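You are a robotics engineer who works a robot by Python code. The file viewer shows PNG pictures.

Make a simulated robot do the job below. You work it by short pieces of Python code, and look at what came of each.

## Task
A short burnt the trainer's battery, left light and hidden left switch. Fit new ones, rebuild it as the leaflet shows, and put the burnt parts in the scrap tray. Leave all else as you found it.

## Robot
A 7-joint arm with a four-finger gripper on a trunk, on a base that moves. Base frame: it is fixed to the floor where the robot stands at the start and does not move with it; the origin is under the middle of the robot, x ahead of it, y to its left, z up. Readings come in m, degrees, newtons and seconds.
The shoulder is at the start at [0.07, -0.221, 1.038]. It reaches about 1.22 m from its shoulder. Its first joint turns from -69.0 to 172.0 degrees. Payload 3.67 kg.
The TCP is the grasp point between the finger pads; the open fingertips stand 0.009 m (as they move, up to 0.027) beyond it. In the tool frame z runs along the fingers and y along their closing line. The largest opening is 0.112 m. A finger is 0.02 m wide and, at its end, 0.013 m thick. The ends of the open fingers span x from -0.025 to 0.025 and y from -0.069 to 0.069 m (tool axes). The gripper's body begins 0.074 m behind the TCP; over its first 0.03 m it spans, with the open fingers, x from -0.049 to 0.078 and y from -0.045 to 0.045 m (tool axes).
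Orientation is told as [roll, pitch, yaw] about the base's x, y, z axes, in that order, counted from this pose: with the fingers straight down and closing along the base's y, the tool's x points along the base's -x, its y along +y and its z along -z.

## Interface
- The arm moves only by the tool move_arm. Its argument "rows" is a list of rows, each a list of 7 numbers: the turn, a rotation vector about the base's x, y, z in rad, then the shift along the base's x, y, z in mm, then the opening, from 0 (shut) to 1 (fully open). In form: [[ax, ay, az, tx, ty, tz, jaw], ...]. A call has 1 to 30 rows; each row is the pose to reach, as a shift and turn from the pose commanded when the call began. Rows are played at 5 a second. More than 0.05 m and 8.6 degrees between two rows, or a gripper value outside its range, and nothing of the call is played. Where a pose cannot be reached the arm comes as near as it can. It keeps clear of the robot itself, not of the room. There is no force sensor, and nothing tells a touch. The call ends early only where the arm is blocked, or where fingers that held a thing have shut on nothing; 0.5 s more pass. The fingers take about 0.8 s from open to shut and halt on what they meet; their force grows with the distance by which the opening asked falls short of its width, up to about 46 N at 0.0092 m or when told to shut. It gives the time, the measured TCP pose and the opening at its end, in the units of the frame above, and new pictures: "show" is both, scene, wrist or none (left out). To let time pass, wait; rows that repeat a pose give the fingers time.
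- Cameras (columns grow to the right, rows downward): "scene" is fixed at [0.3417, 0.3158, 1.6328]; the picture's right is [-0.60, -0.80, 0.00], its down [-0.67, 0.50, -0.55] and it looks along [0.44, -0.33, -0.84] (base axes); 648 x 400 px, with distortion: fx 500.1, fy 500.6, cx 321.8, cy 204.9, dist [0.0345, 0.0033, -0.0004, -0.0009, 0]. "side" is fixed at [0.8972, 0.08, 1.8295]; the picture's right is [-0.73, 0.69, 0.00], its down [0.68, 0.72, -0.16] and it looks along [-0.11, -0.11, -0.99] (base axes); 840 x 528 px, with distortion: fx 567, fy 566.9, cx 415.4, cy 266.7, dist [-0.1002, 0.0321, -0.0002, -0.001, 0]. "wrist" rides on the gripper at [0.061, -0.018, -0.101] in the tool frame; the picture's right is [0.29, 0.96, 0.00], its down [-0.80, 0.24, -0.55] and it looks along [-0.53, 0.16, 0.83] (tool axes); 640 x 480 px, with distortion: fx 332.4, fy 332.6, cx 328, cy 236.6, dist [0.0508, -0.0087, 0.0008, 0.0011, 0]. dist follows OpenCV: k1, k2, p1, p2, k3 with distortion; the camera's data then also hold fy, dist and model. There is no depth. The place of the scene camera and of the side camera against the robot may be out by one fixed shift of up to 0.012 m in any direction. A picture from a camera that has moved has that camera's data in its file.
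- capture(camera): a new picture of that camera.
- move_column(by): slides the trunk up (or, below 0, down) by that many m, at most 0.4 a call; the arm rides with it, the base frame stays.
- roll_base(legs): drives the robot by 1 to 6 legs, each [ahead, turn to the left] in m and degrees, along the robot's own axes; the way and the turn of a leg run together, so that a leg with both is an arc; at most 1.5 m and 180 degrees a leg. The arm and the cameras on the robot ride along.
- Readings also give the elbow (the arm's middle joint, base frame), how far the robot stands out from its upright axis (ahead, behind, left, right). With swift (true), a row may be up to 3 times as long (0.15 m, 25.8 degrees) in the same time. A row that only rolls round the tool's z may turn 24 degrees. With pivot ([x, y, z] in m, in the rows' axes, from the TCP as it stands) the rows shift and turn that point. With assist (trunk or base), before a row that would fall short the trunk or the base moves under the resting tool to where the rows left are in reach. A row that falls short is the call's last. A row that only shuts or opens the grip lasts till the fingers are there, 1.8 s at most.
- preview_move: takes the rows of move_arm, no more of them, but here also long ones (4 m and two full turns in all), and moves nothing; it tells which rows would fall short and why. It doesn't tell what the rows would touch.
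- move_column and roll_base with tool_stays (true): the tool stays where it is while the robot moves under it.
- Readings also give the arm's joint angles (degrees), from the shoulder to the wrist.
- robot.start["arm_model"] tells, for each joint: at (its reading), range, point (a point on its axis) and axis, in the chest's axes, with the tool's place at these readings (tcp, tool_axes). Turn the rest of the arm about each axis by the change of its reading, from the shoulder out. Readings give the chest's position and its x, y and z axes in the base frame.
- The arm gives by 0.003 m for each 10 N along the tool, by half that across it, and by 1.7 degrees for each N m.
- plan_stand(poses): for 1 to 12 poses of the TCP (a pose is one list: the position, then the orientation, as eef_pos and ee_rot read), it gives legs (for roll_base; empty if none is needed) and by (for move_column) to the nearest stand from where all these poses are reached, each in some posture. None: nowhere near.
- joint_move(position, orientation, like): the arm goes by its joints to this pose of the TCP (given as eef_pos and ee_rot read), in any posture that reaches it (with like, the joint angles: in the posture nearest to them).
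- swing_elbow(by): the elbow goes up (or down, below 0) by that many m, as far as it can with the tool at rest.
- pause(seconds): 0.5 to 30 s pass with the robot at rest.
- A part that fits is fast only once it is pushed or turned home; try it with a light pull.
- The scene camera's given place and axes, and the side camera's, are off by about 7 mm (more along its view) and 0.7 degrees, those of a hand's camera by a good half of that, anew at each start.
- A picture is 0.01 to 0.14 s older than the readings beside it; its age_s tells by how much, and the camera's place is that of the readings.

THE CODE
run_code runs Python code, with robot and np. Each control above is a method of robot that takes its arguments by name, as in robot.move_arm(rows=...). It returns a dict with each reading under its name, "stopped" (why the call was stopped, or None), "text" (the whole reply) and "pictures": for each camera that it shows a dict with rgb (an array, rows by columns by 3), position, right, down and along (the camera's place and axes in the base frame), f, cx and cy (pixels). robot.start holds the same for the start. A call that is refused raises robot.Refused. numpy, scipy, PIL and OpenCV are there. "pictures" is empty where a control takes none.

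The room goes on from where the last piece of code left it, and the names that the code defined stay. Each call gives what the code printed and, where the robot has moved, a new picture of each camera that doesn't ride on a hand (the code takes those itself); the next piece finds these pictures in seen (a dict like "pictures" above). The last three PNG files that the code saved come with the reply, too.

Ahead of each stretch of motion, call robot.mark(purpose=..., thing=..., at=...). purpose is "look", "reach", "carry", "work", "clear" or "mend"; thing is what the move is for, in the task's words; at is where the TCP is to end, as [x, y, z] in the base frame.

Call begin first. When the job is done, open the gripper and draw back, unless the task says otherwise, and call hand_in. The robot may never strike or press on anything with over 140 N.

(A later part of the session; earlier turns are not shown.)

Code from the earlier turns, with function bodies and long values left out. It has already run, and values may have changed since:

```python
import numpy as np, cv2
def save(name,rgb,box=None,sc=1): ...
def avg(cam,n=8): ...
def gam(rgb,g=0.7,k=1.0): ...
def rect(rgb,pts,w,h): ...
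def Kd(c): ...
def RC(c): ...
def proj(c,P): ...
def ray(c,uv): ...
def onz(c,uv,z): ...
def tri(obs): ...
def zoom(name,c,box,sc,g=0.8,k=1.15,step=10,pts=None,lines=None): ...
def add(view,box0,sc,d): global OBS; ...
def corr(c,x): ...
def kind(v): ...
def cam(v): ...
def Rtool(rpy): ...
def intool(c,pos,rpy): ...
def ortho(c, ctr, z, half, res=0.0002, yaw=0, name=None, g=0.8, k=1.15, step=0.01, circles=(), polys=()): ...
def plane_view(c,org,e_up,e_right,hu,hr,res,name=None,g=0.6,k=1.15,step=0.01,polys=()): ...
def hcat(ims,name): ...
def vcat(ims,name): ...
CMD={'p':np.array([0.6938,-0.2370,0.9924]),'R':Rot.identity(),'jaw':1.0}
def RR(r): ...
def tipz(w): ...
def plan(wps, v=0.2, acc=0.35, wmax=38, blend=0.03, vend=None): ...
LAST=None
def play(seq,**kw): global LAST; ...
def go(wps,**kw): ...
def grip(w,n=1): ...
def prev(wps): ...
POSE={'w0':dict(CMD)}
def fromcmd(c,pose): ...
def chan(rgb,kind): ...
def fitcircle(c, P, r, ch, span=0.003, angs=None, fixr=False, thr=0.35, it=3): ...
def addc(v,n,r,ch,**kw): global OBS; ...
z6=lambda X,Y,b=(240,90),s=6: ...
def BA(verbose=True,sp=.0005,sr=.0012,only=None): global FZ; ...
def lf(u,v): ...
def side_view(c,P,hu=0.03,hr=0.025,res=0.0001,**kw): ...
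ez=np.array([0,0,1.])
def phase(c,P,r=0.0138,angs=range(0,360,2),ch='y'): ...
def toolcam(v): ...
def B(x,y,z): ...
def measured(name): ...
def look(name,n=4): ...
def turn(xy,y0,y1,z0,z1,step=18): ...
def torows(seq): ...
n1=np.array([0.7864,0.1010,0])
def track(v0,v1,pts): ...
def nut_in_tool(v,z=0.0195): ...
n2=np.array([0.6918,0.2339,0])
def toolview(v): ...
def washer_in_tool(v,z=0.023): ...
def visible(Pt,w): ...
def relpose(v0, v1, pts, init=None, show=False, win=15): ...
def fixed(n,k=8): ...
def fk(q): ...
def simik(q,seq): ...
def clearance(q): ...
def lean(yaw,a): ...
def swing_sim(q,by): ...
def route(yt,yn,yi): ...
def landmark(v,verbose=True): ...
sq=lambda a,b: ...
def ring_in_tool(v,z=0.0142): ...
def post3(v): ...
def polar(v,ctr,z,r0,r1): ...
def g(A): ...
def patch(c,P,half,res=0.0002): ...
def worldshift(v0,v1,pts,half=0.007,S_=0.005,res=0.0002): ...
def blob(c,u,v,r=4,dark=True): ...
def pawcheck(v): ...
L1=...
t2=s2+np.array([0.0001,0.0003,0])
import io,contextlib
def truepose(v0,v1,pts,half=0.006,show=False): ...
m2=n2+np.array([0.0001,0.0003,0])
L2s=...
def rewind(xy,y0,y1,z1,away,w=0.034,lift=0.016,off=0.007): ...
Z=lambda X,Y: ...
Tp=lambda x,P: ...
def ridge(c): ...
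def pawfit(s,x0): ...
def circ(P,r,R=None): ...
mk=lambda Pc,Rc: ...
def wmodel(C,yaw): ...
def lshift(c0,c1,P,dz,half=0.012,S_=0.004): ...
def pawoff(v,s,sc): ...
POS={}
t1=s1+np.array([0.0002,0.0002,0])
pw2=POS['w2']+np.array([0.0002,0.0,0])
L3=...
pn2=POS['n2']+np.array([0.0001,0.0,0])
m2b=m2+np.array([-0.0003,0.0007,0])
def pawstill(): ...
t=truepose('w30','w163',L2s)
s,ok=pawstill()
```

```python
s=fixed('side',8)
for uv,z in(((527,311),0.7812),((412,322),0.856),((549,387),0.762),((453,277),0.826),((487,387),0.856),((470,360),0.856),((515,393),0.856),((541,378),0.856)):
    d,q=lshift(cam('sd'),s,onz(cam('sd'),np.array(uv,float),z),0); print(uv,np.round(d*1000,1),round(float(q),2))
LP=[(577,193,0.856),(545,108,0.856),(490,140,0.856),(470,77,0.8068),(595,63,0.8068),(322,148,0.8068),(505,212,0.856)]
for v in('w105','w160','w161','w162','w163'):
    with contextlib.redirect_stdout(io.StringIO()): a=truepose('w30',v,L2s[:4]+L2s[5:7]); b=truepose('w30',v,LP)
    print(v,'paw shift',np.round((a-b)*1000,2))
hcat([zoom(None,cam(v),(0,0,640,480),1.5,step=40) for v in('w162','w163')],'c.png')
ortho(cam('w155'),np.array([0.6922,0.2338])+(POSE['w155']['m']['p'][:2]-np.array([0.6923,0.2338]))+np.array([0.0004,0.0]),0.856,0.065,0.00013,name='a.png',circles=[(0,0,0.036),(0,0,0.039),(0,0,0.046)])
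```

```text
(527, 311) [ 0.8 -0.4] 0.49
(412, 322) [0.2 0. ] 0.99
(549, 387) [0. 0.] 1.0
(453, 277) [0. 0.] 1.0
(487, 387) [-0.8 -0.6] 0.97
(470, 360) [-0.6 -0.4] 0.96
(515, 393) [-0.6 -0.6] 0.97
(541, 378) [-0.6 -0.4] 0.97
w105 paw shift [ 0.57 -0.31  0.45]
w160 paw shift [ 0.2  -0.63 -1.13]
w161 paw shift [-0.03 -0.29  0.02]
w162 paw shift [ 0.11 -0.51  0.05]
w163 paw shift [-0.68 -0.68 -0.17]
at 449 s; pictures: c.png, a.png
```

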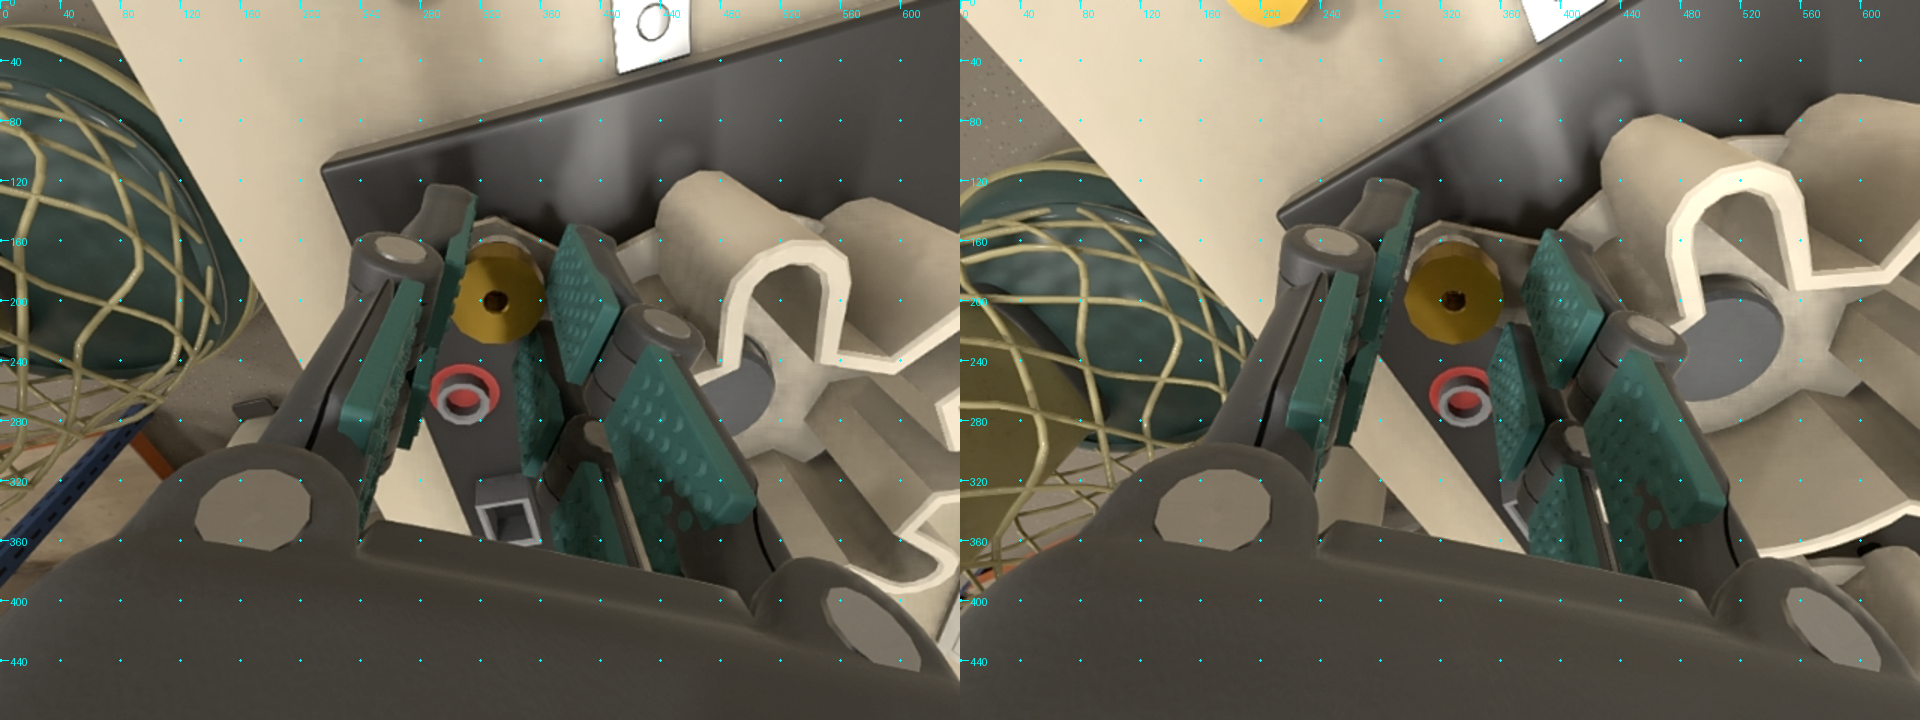

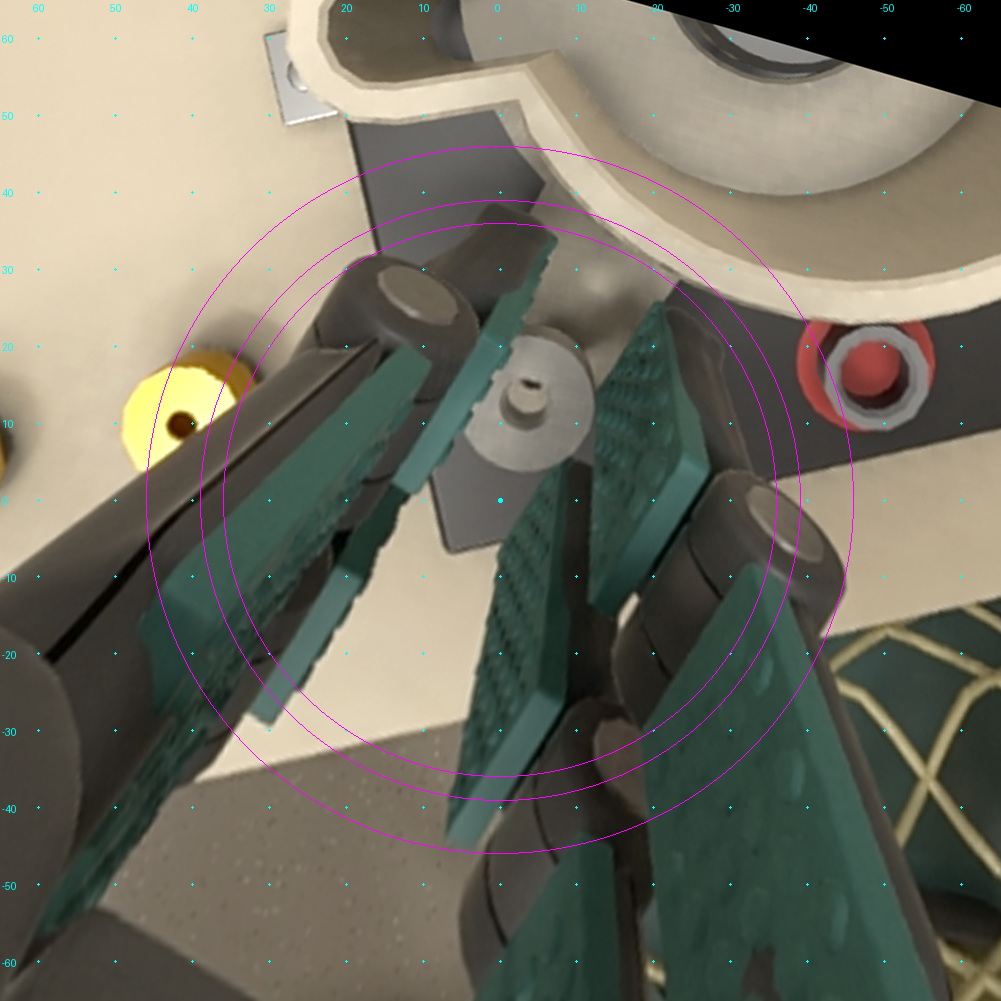

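```python
def rewind2(xy,y0,y1,z1,zt=0.890,w=0.034):
    z0=CMD['p'][2]; j0=CMD['jaw']; j=w/0.112; sg=np.sign(y1-y0)
    S=[(xy+ez*(z0+(zt-z0)*f),RR(y0),j0) for f in(0.2,0.6,0.92)]+[(xy+ez*zt,RR(y0+sg*5),j)]
    n=int(np.ceil((abs(y1-y0)-10)/19.5))+1; wv=np.ones(n); wv[0]=wv[-1]=0.6; f=np.cumsum(wv)/wv.sum()
    S+=[(xy+ez*zt,RR(y0+sg*5+(y1-y0-sg*10)*a),j) for a in f]
    S+=[(xy+ez*(zt-0.001),RR(y1),j)]+[(xy+ez*(zt+(z1-zt)*f),RR(y1),j) for f in(0.15,0.45,0.75,0.93,1)]
    return play(S)
def stroke(xy,y0,y1,z0,z1,name):
    grip(0.019); turn(xy,y0,y1,z0,z1,step=17); look(name); print(nut_in_tool(name,z=0.0215)); s,ok=pawstill(); assert ok
stroke(m2,238,-107,0.8498,0.8488,'w164'); truepose('w30','w164',L2s[:4]+L2s[5:7])
grip(0.0305); s,ok=pawstill(); assert ok
rewind2(m2,-107,238,0.8495)
c=look('w165'); print(nut_in_tool('w165',z=0.0215)); t=truepose('w30','w165',L2s)
s,ok=pawstill()
hcat([zoom(None,s,(440,300,600,420),5,step=10)]+[zoom(None,cam(v),(290,130,380,240),5,step=10) for v in('w163','w165')],'b.png')
```

```text
t=449.7 rows=1 cmd=[0.6919 0.2342 0.8502] rpy=[   0.    0. -122.] err_mm=[ 0.1 -0.9 -0.8] err_deg=[0.11 0.17 0.  ] open=0.0248 j=[100.4, 5.2, 81.2, 87.9, -79.2, -82.6, -156.8] stopped=None
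t=454.5 rows=22 cmd=[0.6919 0.2342 0.8488] rpy=[   0.    0. -107.] err_mm=[1.1 0.4 0.1] err_deg=[0.12 0.07 0.  ] open=0.0248 j=[129.0, -9.8, 44.6, 87.9, -35.9, -52.7, 167.9] stopped=None
w164 meas - cmd [0.85 0.1  0.34] [0.1  0.09 0.07]
(array([0.24, 0.04]), np.float64(13.64), np.float64(15.7))
paw [(array([-0.8, -0.6]), 0.97), (array([-0.6, -0.4]), 0.97), (array([-0.6, -0.6]), 0.98)]
w164 true tcp [0.6926 0.2335 0.8493] minus w30 [ 0.13 -0.03  1.84] rot [ 0.01 -0.03 -0.11] 5 2.9
t=455.0 rows=1 cmd=[0.6919 0.2342 0.8488] rpy=[   0.    0. -107.] err_mm=[ 1.4  0.4 -0.2] err_deg=[0.12 0.07 0.  ] open=0.0304 j=[129.0, -9.8, 44.6, 87.8, -35.8, -52.7, 168.0] stopped=None
paw [(array([-0.8, -0.2]), 0.97), (array([-0.8, -0.2]), 0.96), (array([-0.8, -0.2]), 0.97)]
t=461.1 rows=29 cmd=[0.6919 0.2342 0.8495] rpy=[   0.    0. -122.] err_mm=[ 0.8  0.2 -0.1] err_deg=[0.02 0.22 0.1 ] open=0.0346 j=[98.9, 5.4, 82.9, 87.9, -80.7, -84.2, -156.6] stopped=None
w165 meas - cmd [-0.23 -0.08 -0.09] [0.02 0.15 0.06]
(array([-0.54,  0.03]), np.float64(13.6), np.float64(29.7))
w165 true tcp [0.6922 0.2334 0.8504] minus w30 [-0.21 -0.19  2.87] rot [-0.01  0.01 -0.05] 8 5.3
paw [(array([-0.8, -0.4]), 0.97), (array([-0.6, -0.4]), 0.96), (array([-0.6, -0.6]), 0.97)]
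at 461 s; pictures: scene, side, b.png
```

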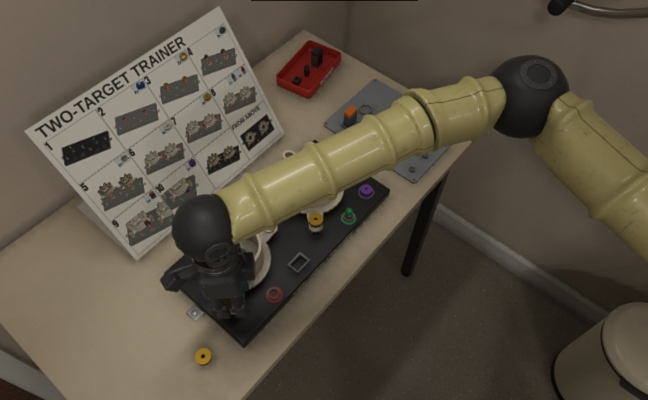

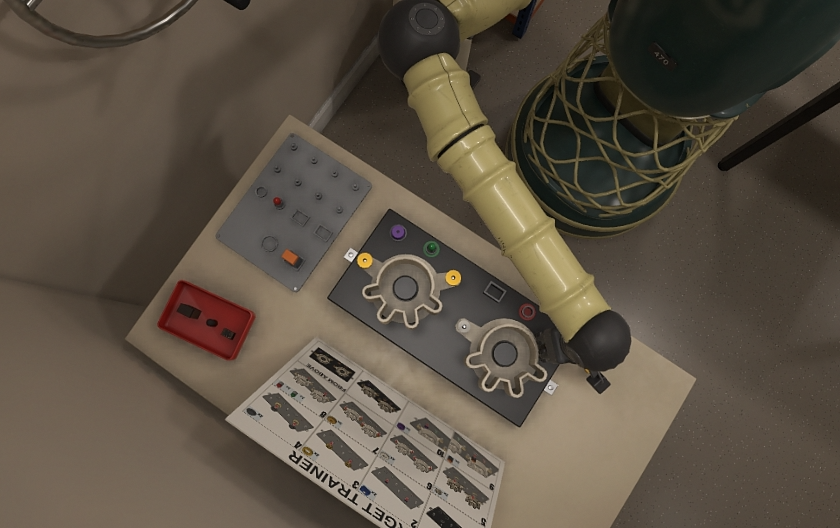

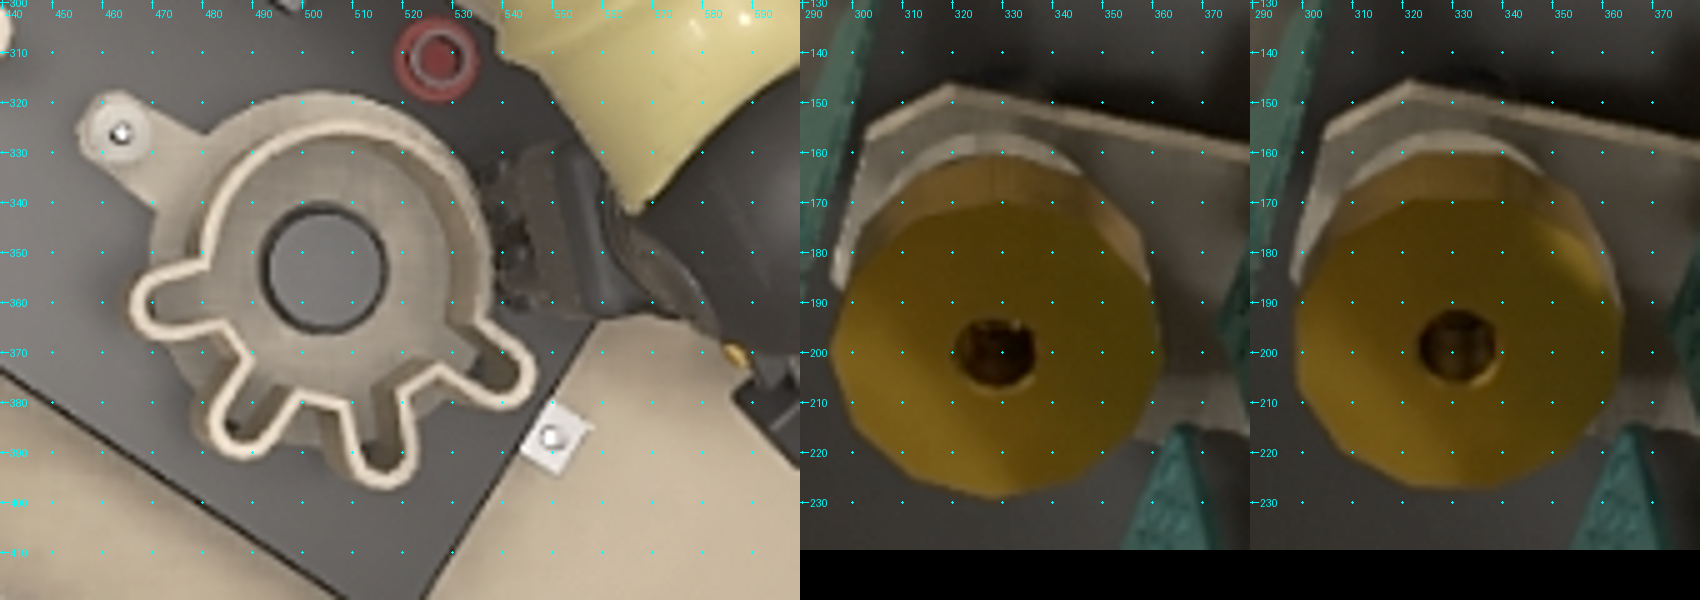

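```python
def nuth(v,ref='w30',L=L2s,xr=-0.46,h0=0.63):
    t=truepose(ref,v,L); d=(t-POSE[ref]['m']['p'])*1000; ex=POSE[v]['R'].apply([1,0,0]); q=nut_in_tool(v,z=0.0215)
    h=d[2]-2+1.9*(q[0][0]-xr+d@ex)+h0; print(v,q,'nut above home mm',round(h,2)); return h
stroke(m2,238,-47,0.8491,0.8483,'w166')
grip(0.031); rewind2(m2,-47,238,0.8488); look('w167'); nuth('w167')
stroke(m2,238,-47,0.8485,0.8477,'w168')
grip(0.031); rewind2(m2,-47,238,0.8482); look('w169'); nuth('w169')
s,ok=pawstill()
hcat([zoom(None,s,(440,300,600,420),5,step=10)]+[zoom(None,cam(v),(290,130,380,240),5,step=10) for v in('w167','w169')],'b.png')
```

```text
t=461.9 rows=1 cmd=[0.6919 0.2342 0.8495] rpy=[   0.    0. -122.] err_mm=[ 0.9  0.1 -0.2] err_deg=[0.11 0.17 0.2 ] open=0.0256 j=[98.9, 5.4, 82.9, 87.9, -80.7, -84.1, -156.6] stopped=None
t=465.9 rows=18 cmd=[0.6919 0.2342 0.8483] rpy=[  0.   0. -47.] err_mm=[-0.9 -0.9  0.1] err_deg=[ 0.07 -0.07  0.1 ] open=0.0256 j=[117.9, -1.2, 59.4, 87.9, -57.3, -63.8, 120.4] stopped=None
w166 meas - cmd [ 0.15 -1.21  0.56] [ 0.04 -0.04  0.07]
(array([-0.12, -0.03]), np.float64(13.63), np.float64(0.3))
paw [(array([-0.8, -0.4]), 0.97), (array([-0.6, -0.4]), 0.96), (array([-0.6, -0.6]), 0.97)]
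t=466.4 rows=1 cmd=[0.6919 0.2342 0.8483] rpy=[  0.   0. -47.] err_mm=[-0.7 -0.9 -0.1] err_deg=[0.07 0.07 0.1 ] open=0.0305 j=[117.9, -1.2, 59.4, 87.9, -57.3, -63.7, 120.4] stopped=None
t=471.9 rows=26 cmd=[0.6919 0.2342 0.8488] rpy=[   0.    0. -122.] err_mm=[-0.7 -0.9  0. ] err_deg=[-0.03  0.14 -0.1 ] open=0.0344 j=[97.6, 5.5, 84.5, 87.7, -82.0, -85.5, -156.3] stopped=None
w167 meas - cmd [ 0.54 -1.19  0.28] [-0.02  0.14 -0.11]
w167 true tcp [0.6927 0.2335 0.8494] minus w30 [ 0.29 -0.06  1.96] rot [ 0.    0.   -0.02] 8 3.0
w167 (array([-0.06, -0.46]), np.float64(13.6), np.float64(15.6)) nut above home mm 1.15
t=472.7 rows=1 cmd=[0.6919 0.2342 0.8488] rpy=[   0.    0. -122.] err_mm=[-0.9 -0.7 -0.1] err_deg=[-0.03  0.14 -0.1 ] open=0.0251 j=[97.6, 5.5, 84.4, 87.7, -82.0, -85.5, -156.3] stopped=None
t=476.7 rows=18 cmd=[0.6919 0.2342 0.8477] rpy=[  0.   0. -47.] err_mm=[ 0.1 -1.8  0.5] err_deg=[0.29 0.13 0.1 ] open=0.0251 j=[113.2, 1.3, 65.1, 87.9, -63.9, -68.4, 123.5] stopped=None
w168 meas - cmd [ 0.41 -0.98  0.52] [0.19 0.05 0.04]
(array([ 0.05, -0.06]), np.float64(13.64), np.float64(16.7))
paw [(array([-0.8, -0.4]), 0.97), (array([-0.6, -0.4]), 0.96), (array([-0.6, -0.6]), 0.97)]
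t=477.2 rows=1 cmd=[0.6919 0.2342 0.8477] rpy=[  0.   0. -47.] err_mm=[ 0.3 -1.9  0.2] err_deg=[ 0.29  0.13 -0.1 ] open=0.0317 j=[113.2, 1.3, 65.1, 87.9, -63.9, -68.4, 123.5] stopped=None
t=482.7 rows=26 cmd=[0.6919 0.2342 0.8482] rpy=[   0.    0. -122.] err_mm=[-0.2 -1.4  0.2] err_deg=[-0.12  0.19 -0.  ] open=0.0343 j=[96.3, 5.5, 85.9, 87.8, -83.5, -87.0, -156.2] stopped=None
w169 meas - cmd [ 0.2  -0.98 -0.03] [-0.1   0.09  0.03]
w169 true tcp [0.6921 0.2338 0.8485] minus w30 [-0.37  0.23  0.97] rot [ 0.04  0.   -0.06] 8 1.5
w169 (array([-0.11,  0.33]), np.float64(13.6), np.float64(0.7)) nut above home mm 0.26
paw [(array([-0.8, -0.4]), 0.97), (array([-0.6, -0.4]), 0.96), (array([-0.6, -0.6]), 0.97)]
at 483 s; pictures: scene, side, b.png
```

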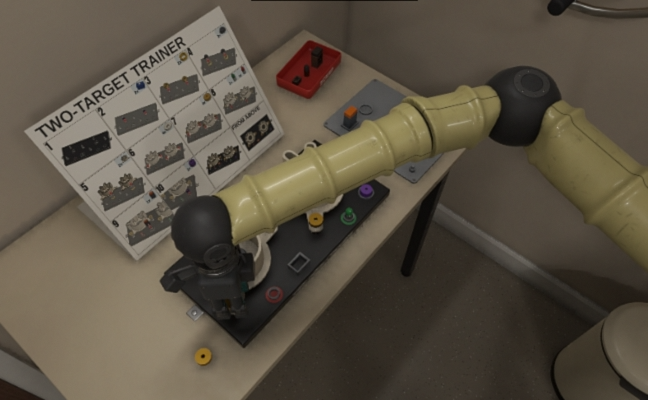

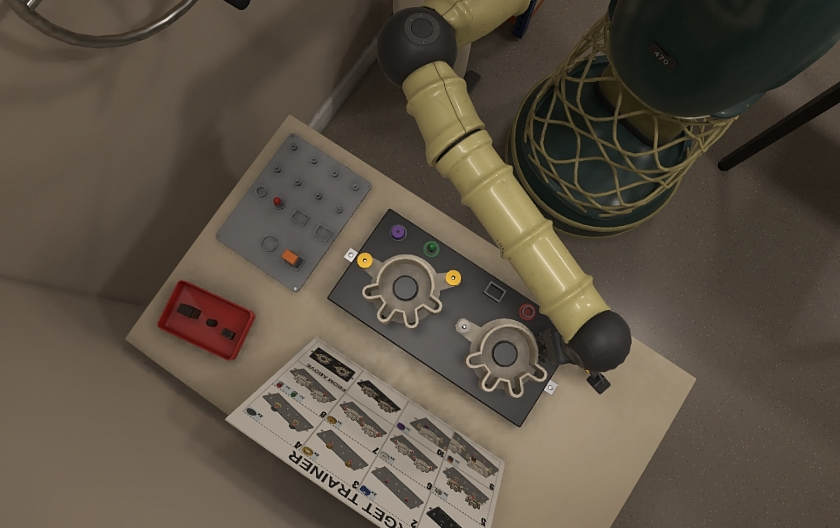

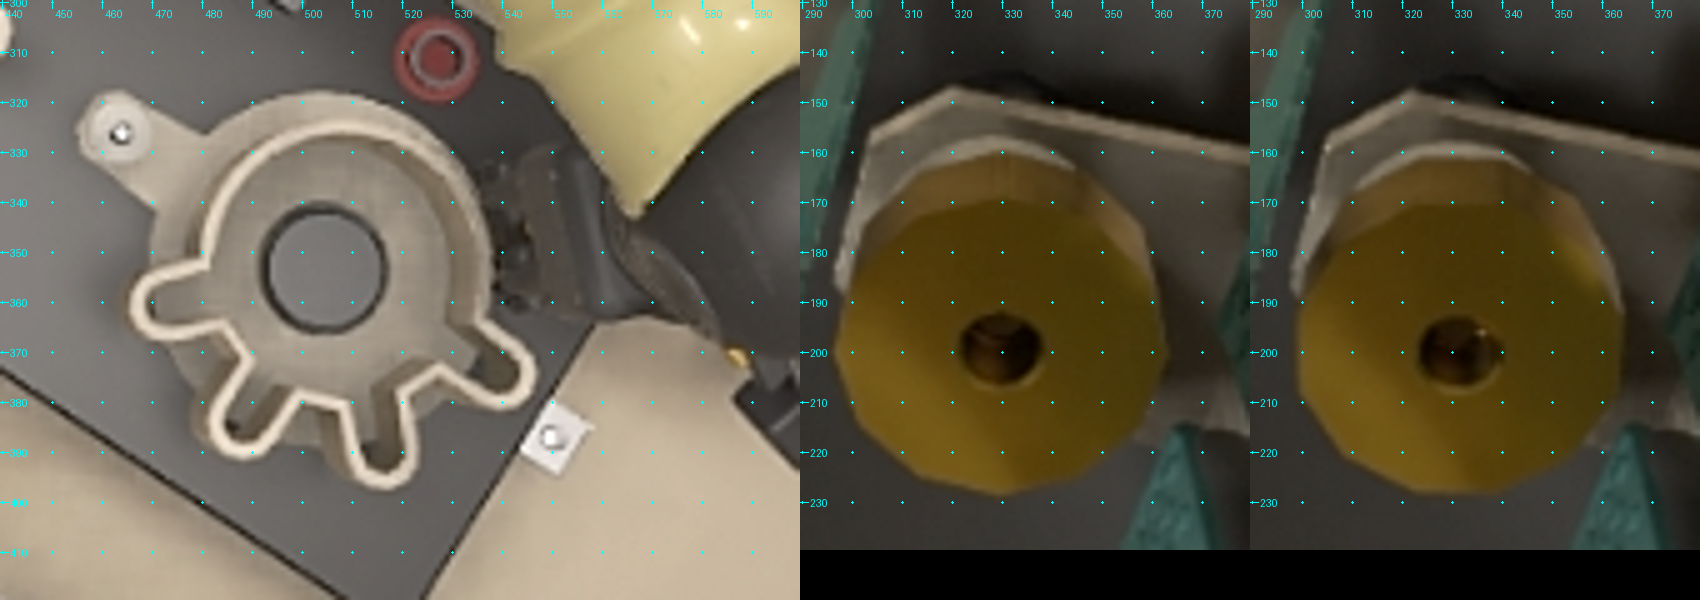

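```python
NV=[169]
def nx():
    NV[0]+=1; v='w%d'%NV[0]; look(v); return v
def yawerr(v): return np.degrees((POSE[v]['m']['R']*CMD['R'].inv()).as_rotvec())[2]
grip(0.019); y=238; ph0=None; z=0.8479
for st in(100,)+(22,)*8:
    turn(m2,y,y-st,z,z-st/360*0.0008,step=13 if st>30 else 9); y-=st; z-=st/360*0.0008
    v=nx(); q=nut_in_tool(v,z=0.0215); ph0=0.3 if ph0 is None else ph0; dp=(q[2]-ph0+15)%30-15; print('yaw',y,q,'slip',round(dp,1),'yaw err',round(yawerr(v),2))
    if abs(dp)>3 or yawerr(v)>0.55: break
s,ok=pawstill()
hcat([zoom(None,s,(440,300,600,420),5,step=10)]+[zoom(None,cam(v),(290,130,380,240),5,step=10)],'b.png')
```

```text
t=483.5 rows=1 cmd=[0.6919 0.2342 0.8482] rpy=[   0.    0. -122.] err_mm=[0.4 0.4 0.4] err_deg=[-0.17  0.11  0.1 ] open=0.025 j=[96.3, 5.5, 85.9, 87.7, -83.5, -87.0, -156.3] stopped=None
t=485.7 rows=9 cmd=[0.6919 0.2342 0.8477] rpy=[  0.   0. 138.] err_mm=[0.3 0.2 0.6] err_deg=[ 0.22 -0.06 -0.1 ] open=0.025 j=[99.1, 5.4, 82.6, 87.9, -80.6, -83.8, -56.5] stopped=None
w170 meas - cmd [0.22 0.55 1.25] [ 0.1   0.   -0.09]
yaw 138 (array([-0.31, -0.21]), np.float64(13.56), np.float64(1.0)) slip 0.7 yaw err -0.09
t=486.8 rows=4 cmd=[0.6919 0.2342 0.8476] rpy=[  0.   0. 116.] err_mm=[0.3 0.2 0.6] err_deg=[ 0.04 -0.09 -0.  ] open=0.025 j=[99.6, 5.3, 81.9, 87.9, -80.1, -83.1, -34.6] stopped=None
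w171 meas - cmd [-0.04  0.06  0.83] [ 0.07 -0.06 -0.03]
yaw 116 (array([-0.3 , -0.25]), np.float64(13.55), np.float64(1.3)) slip 1.0 yaw err -0.03
t=487.9 rows=4 cmd=[0.6919 0.2342 0.8476] rpy=[ 0.  0. 94.] err_mm=[0.3 0.2 0.6] err_deg=[0.1  0.01 0.2 ] open=0.025 j=[100.5, 5.2, 80.9, 87.9, -79.2, -82.3, -12.9] stopped=None
w172 meas - cmd [ 0.2  -0.22  1.02] [0.08 0.01 0.15]
yaw 94 (array([-0.36, -0.27]), np.float64(13.41), np.float64(0.9)) slip 0.6 yaw err 0.15
t=488.9 rows=4 cmd=[0.6919 0.2342 0.8475] rpy=[ 0.  0. 72.] err_mm=[0.2 0.2 0.6] err_deg=[-0.06 -0.19  0.2 ] open=0.025 j=[101.5, 5.0, 79.5, 88.0, -78.1, -81.0, 8.8] stopped=None
w173 meas - cmd [ 0.55 -0.42  0.57] [-0.   -0.11  0.21]
yaw 72 (array([-0.35, -0.17]), np.float64(13.46), np.float64(0.9)) slip 0.6 yaw err 0.21
t=490.0 rows=4 cmd=[0.6919 0.2342 0.8475] rpy=[ 0.  0. 50.] err_mm=[0.2 0.2 0.6] err_deg=[ 0.01 -0.14  0.4 ] open=0.025 j=[102.5, 4.8, 78.4, 88.0, -77.1, -80.1, 30.4] stopped=None
w174 meas - cmd [ 0.7  -0.26  0.76] [ 0.05 -0.06  0.38]
yaw 50 (array([-0.36, -0.2 ]), np.float64(13.48), np.float64(29.8)) slip -0.5 yaw err 0.38
t=491.2 rows=4 cmd=[0.6919 0.2342 0.8474] rpy=[ 0.  0. 28.] err_mm=[-0.4 -1.3  1. ] err_deg=[0.  0.  0.8] open=0.0255 j=[103.6, 4.5, 77.0, 88.0, -75.8, -78.8, 51.7] stopped=None
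w175 meas - cmd [-0.27 -0.8   0.47] [0.01 0.01 0.83]
yaw 28 (array([-0.38, -0.19]), np.float64(13.48), np.float64(6.8)) slip 6.5 yaw err 0.83
paw [(array([-0.8, -0.4]), 0.97), (array([-0.6, -0.4]), 0.96), (array([-0.6, -0.6]), 0.98)]
at 491 s; pictures: scene, side, b.png
```

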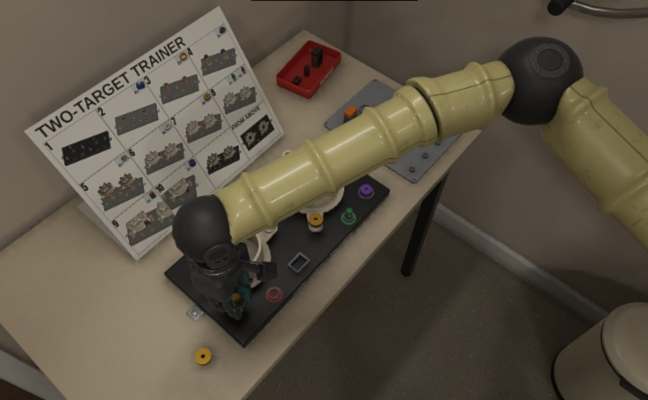

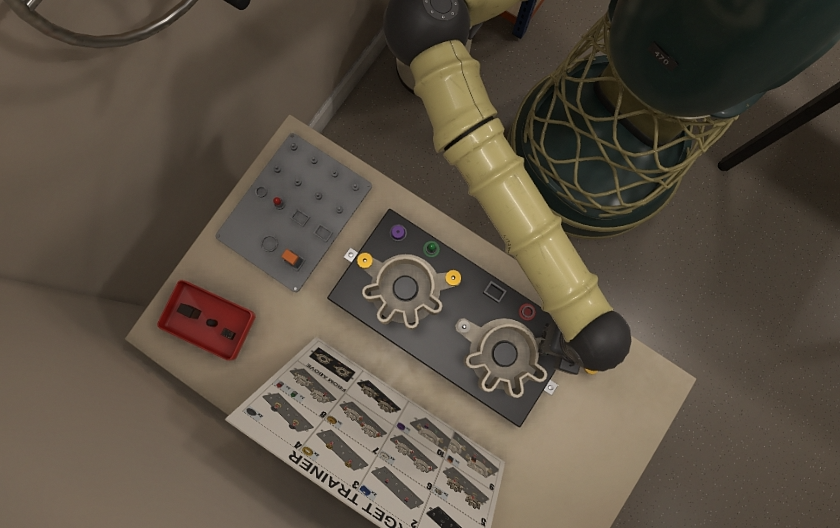

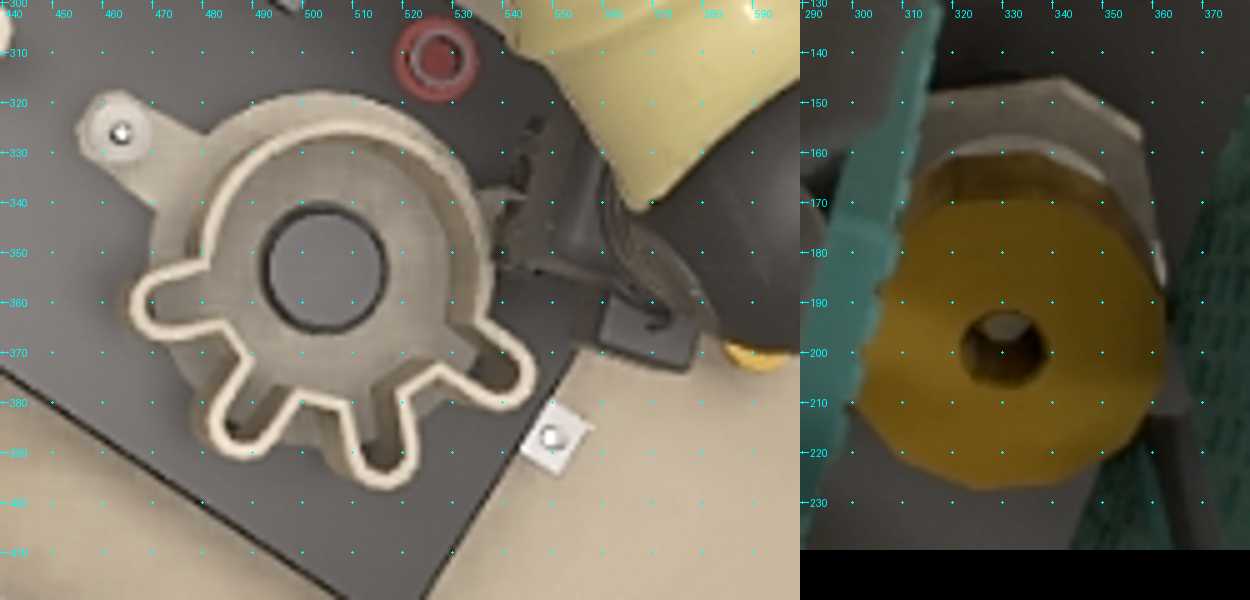

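```python
turn(m2,28,-12,z,z,step=12)
v=nx(); q=nut_in_tool(v,z=0.0215); print(q,'world phase',(q[2]-12+yawerr(v))%30,'before',(6.8+28.83)%30)
s,ok=pawstill()
hcat([zoom(None,s,(440,300,600,420),5,step=10)]+[zoom(None,cam(v),(290,130,380,240),5,step=10)],'b.png')
print(LAST['text'])
hcat([zoom(None,cam(v),(0,0,640,480),1.5,step=40) for v in('w18','w19')],'c.png')
ortho(cam('w150'),n1,0.856,0.07,0.00014,name='a.png',circles=[(0,0,0.036),(0,0,0.039),(0,0,0.046)])
```

```text
t=492.5 rows=5 cmd=[0.6919 0.2342 0.8474] rpy=[  0.   0. -12.] err_mm=[-0.5 -1.3  0.7] err_deg=[ 0.29 -0.06  0.3 ] open=0.0255 j=[106.2, 3.9, 73.7, 88.0, -72.7, -75.9, 91.2] stopped=None
w176 meas - cmd [ 0.14 -0.85  0.34] [ 0.16 -0.03  0.32]
(array([-0.09, -0.16]), np.float64(13.56), np.float64(26.9)) world phase 15.222986286698525 before 5.6299999999999955
paw [(array([-0.8, -0.4]), 0.97), (array([-0.6, -0.4]), 0.96), (array([-0.6, -0.6]), 0.98)]
clock: 492.5
eef_pos: [0.6914, 0.2329, 0.8481]
ee_rot: [0.3, 0.0, -11.7]
opening: 0.0255
joint angles: [106.2, 3.9, 73.7, 88.0, -72.7, -75.9, 91.2]
elbow: [0.5702, -0.2207, 1.173]
joints allow a turn about the tool's z of: [110.0, -260.0]
trunk travel left (down, up): [-0.486, 0.354]
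robot x, y, heading: [-0.001, -0.0004, 0.0]
stands out: [0.743, 0.28, 0.3, 0.302]
chest position: [0.0003, -0.0013, 1.0389]
chest axes: [[1.0, 0.0, -0.0001], [0.0, 1.0, 0.0], [0.0001, 0.0, 1.0]]
at 493 s; pictures: scene, side, b.png, c.png, a.png
```

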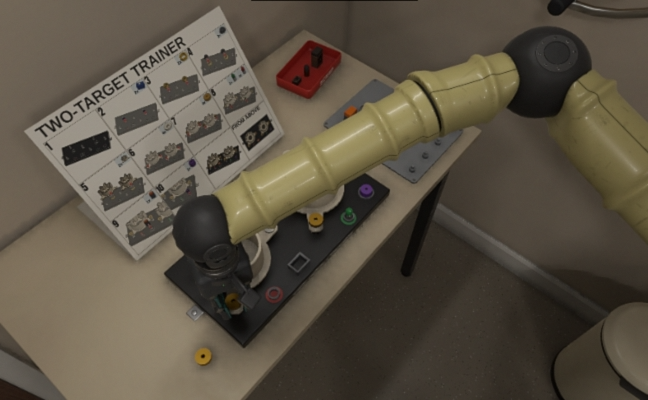

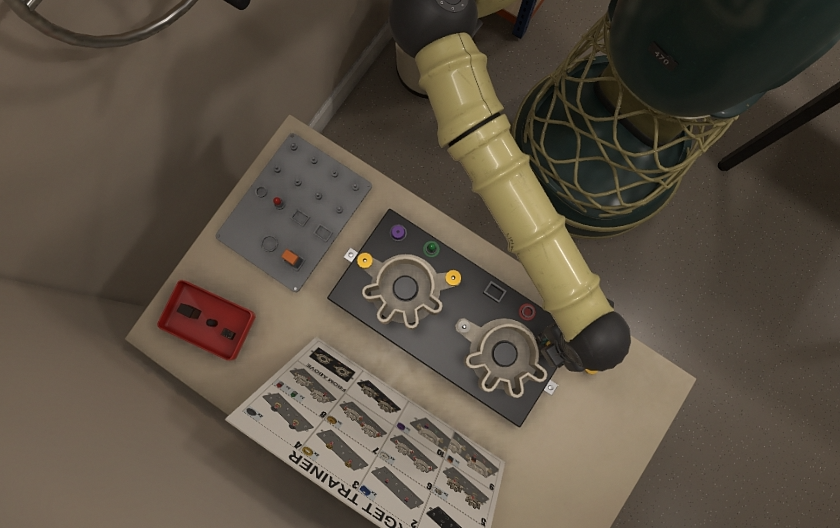

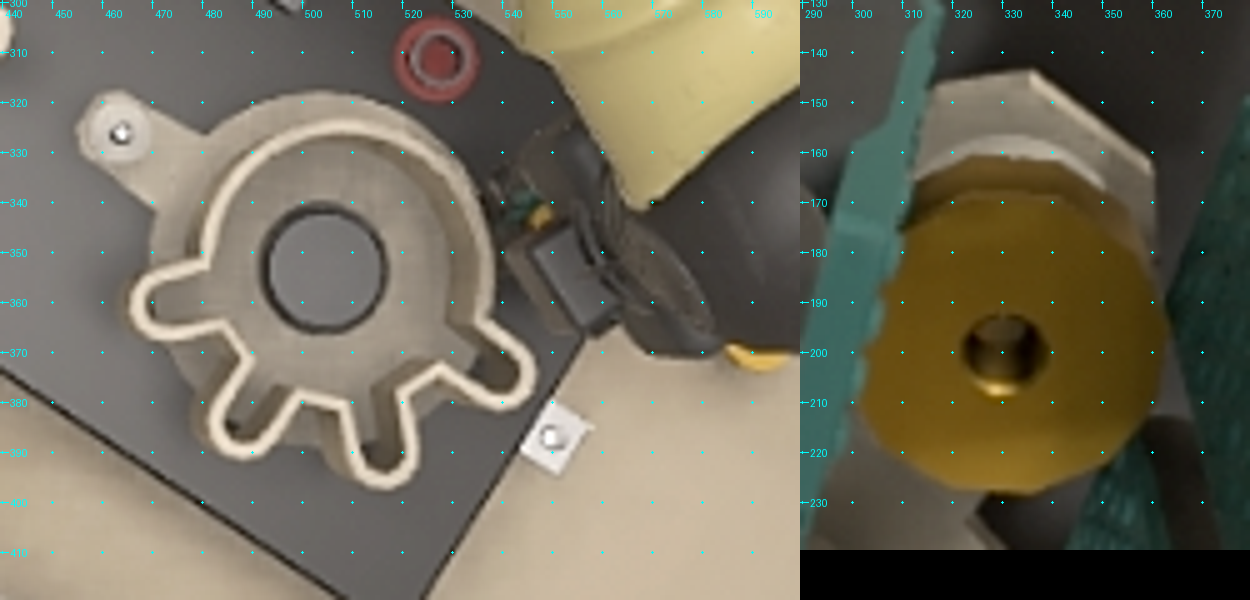

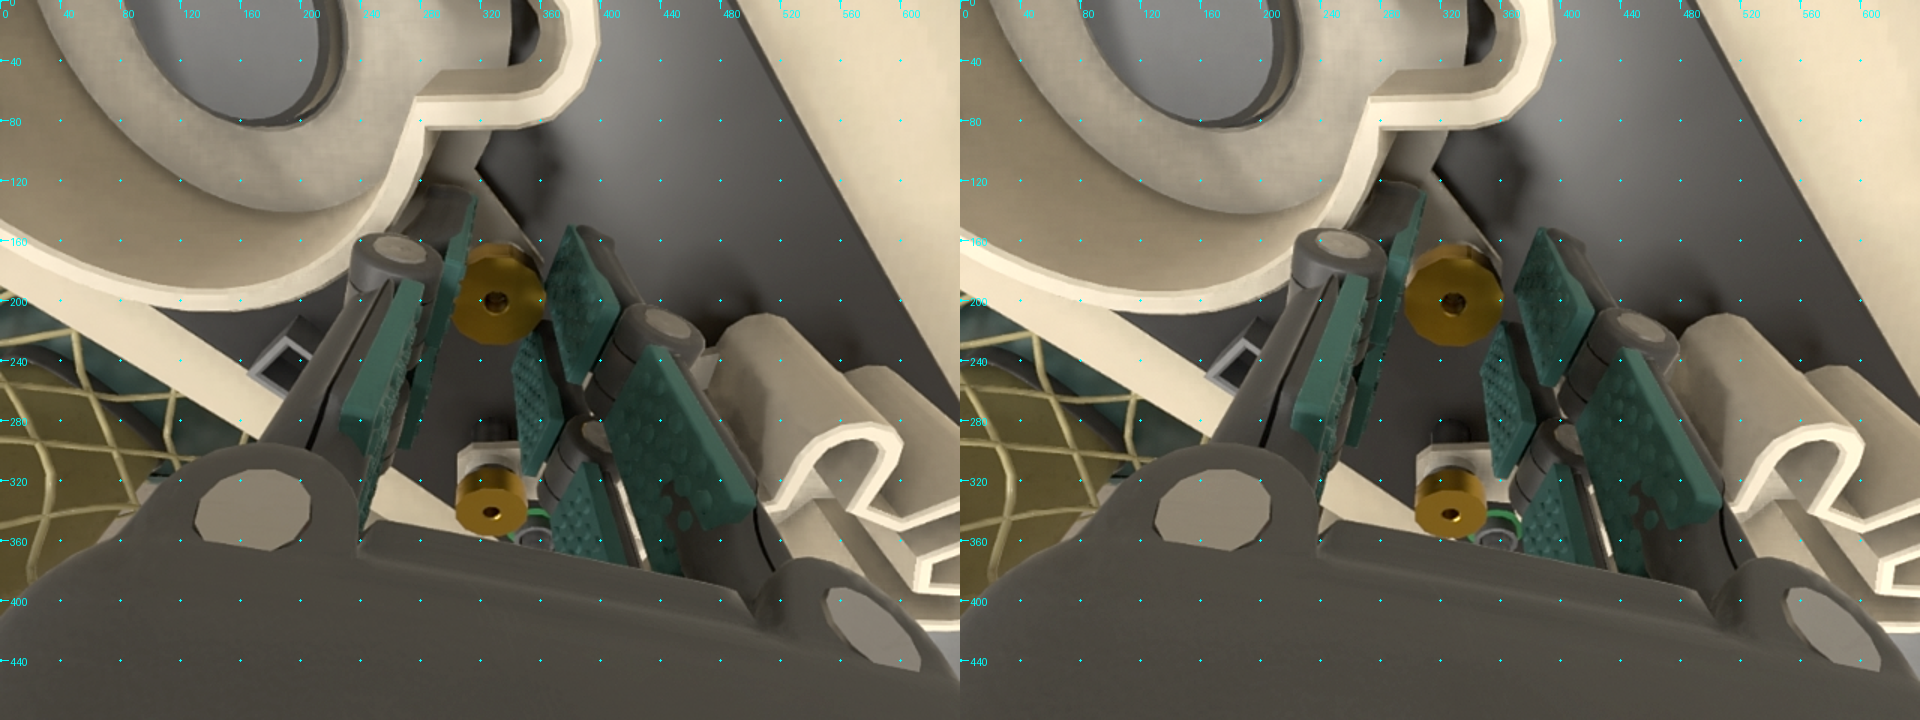

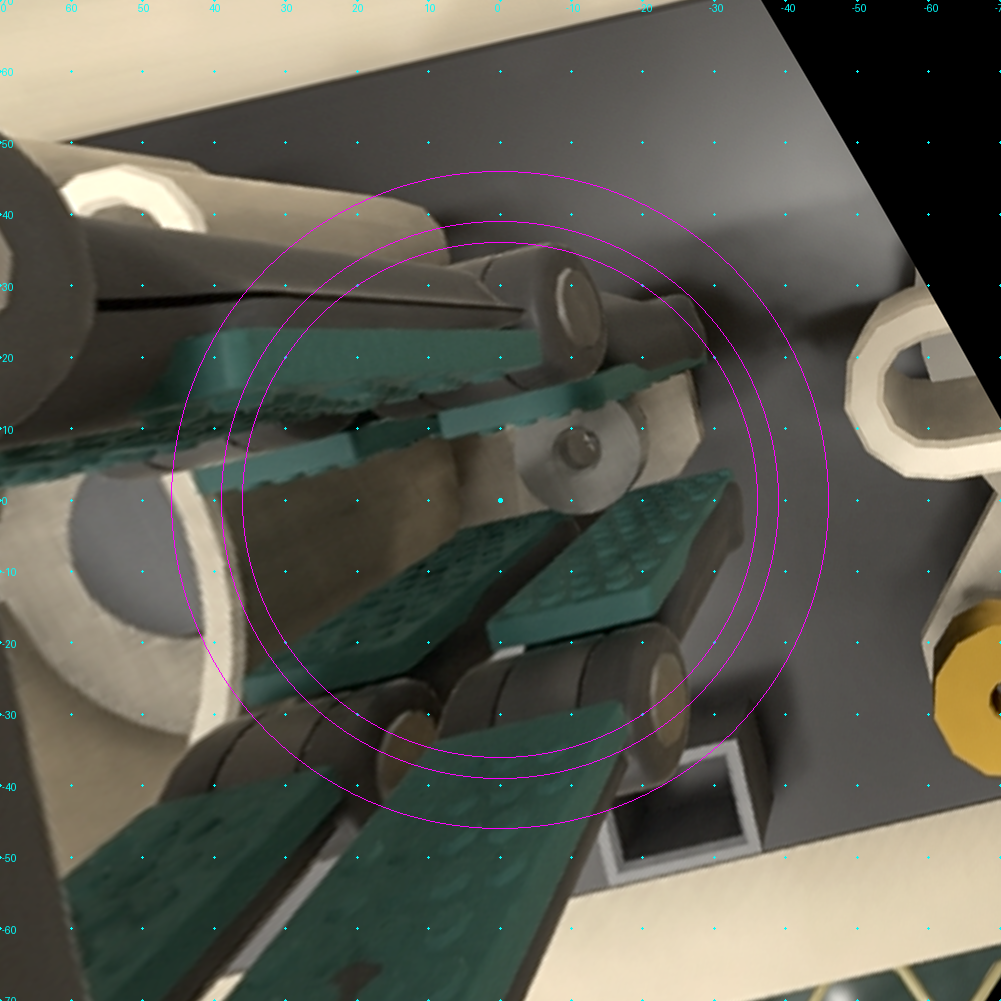

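```python
grip(0.014)
turn(m2,-12,-30,z,z,step=7)
v=nx(); q=nut_in_tool(v,z=0.0215); print(q,'world phase',(q[2]-30+yawerr(v))%30,'yawerr',yawerr(v))
s,ok=pawstill()
hcat([zoom(None,cam(v),(290,130,380,240),6,step=10) for v in('w175','w176',v)],'b.png')
for v in('w12','w29'): print(v,phase(cam(v),(n1 if v=='w12' else n2)+ez*0.8263))
for v in('w14','w15','w16'): print(v,nut_in_tool(v),np.degrees((POSE[v]['m']['R']*POSE[v]['R'].inv()).as_rotvec())[2])
```

```text
t=493.1 rows=1 cmd=[0.6919 0.2342 0.8474] rpy=[  0.   0. -12.] err_mm=[-0.5 -1.4  0.7] err_deg=[ 0.2  -0.04  0.1 ] open=0.0255 j=[106.3, 3.9, 73.7, 88.0, -72.6, -75.9, 91.4] stopped=None
t=494.3 rows=4 cmd=[0.6919 0.2342 0.8474] rpy=[  0.   0. -30.] err_mm=[-0.7 -0.3  0.5] err_deg=[ 0.22 -0.01  0.6 ] open=0.0251 j=[107.7, 3.5, 72.1, 88.0, -71.1, -74.5, 108.5] stopped=None
w177 meas - cmd [-0.52 -0.33  0.37] [ 0.18 -0.04  0.58]
(array([-0.14, -0.15]), np.float64(13.62), np.float64(15.7)) world phase 16.277994192815555 yawerr 0.577994192815554
paw [(array([-0.8, -0.4]), 0.97), (array([-0.6, -0.4]), 0.96), (array([-0.6, -0.6]), 0.98)]
w12 (array([0.7866, 0.1011]), np.float64(0.013586243470868717), np.float64(13.334830754388596), np.int64(180))
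w29 (array([0.692 , 0.2339]), np.float64(0.013627961150718057), np.float64(12.585773809100097), np.int64(180))
w14 (array([ 0.05, -0.25]), np.float64(13.52), np.float64(29.2)) 0.2904302743043876
w15 (array([-0.17, -0.27]), np.float64(13.55), np.float64(28.3)) 0.010071459779108588
w16 (array([-0.31, -0.26]), np.float64(13.52), np.float64(28.1)) 0.34697839242576384
at 494 s; pictures: scene, side, b.png
```

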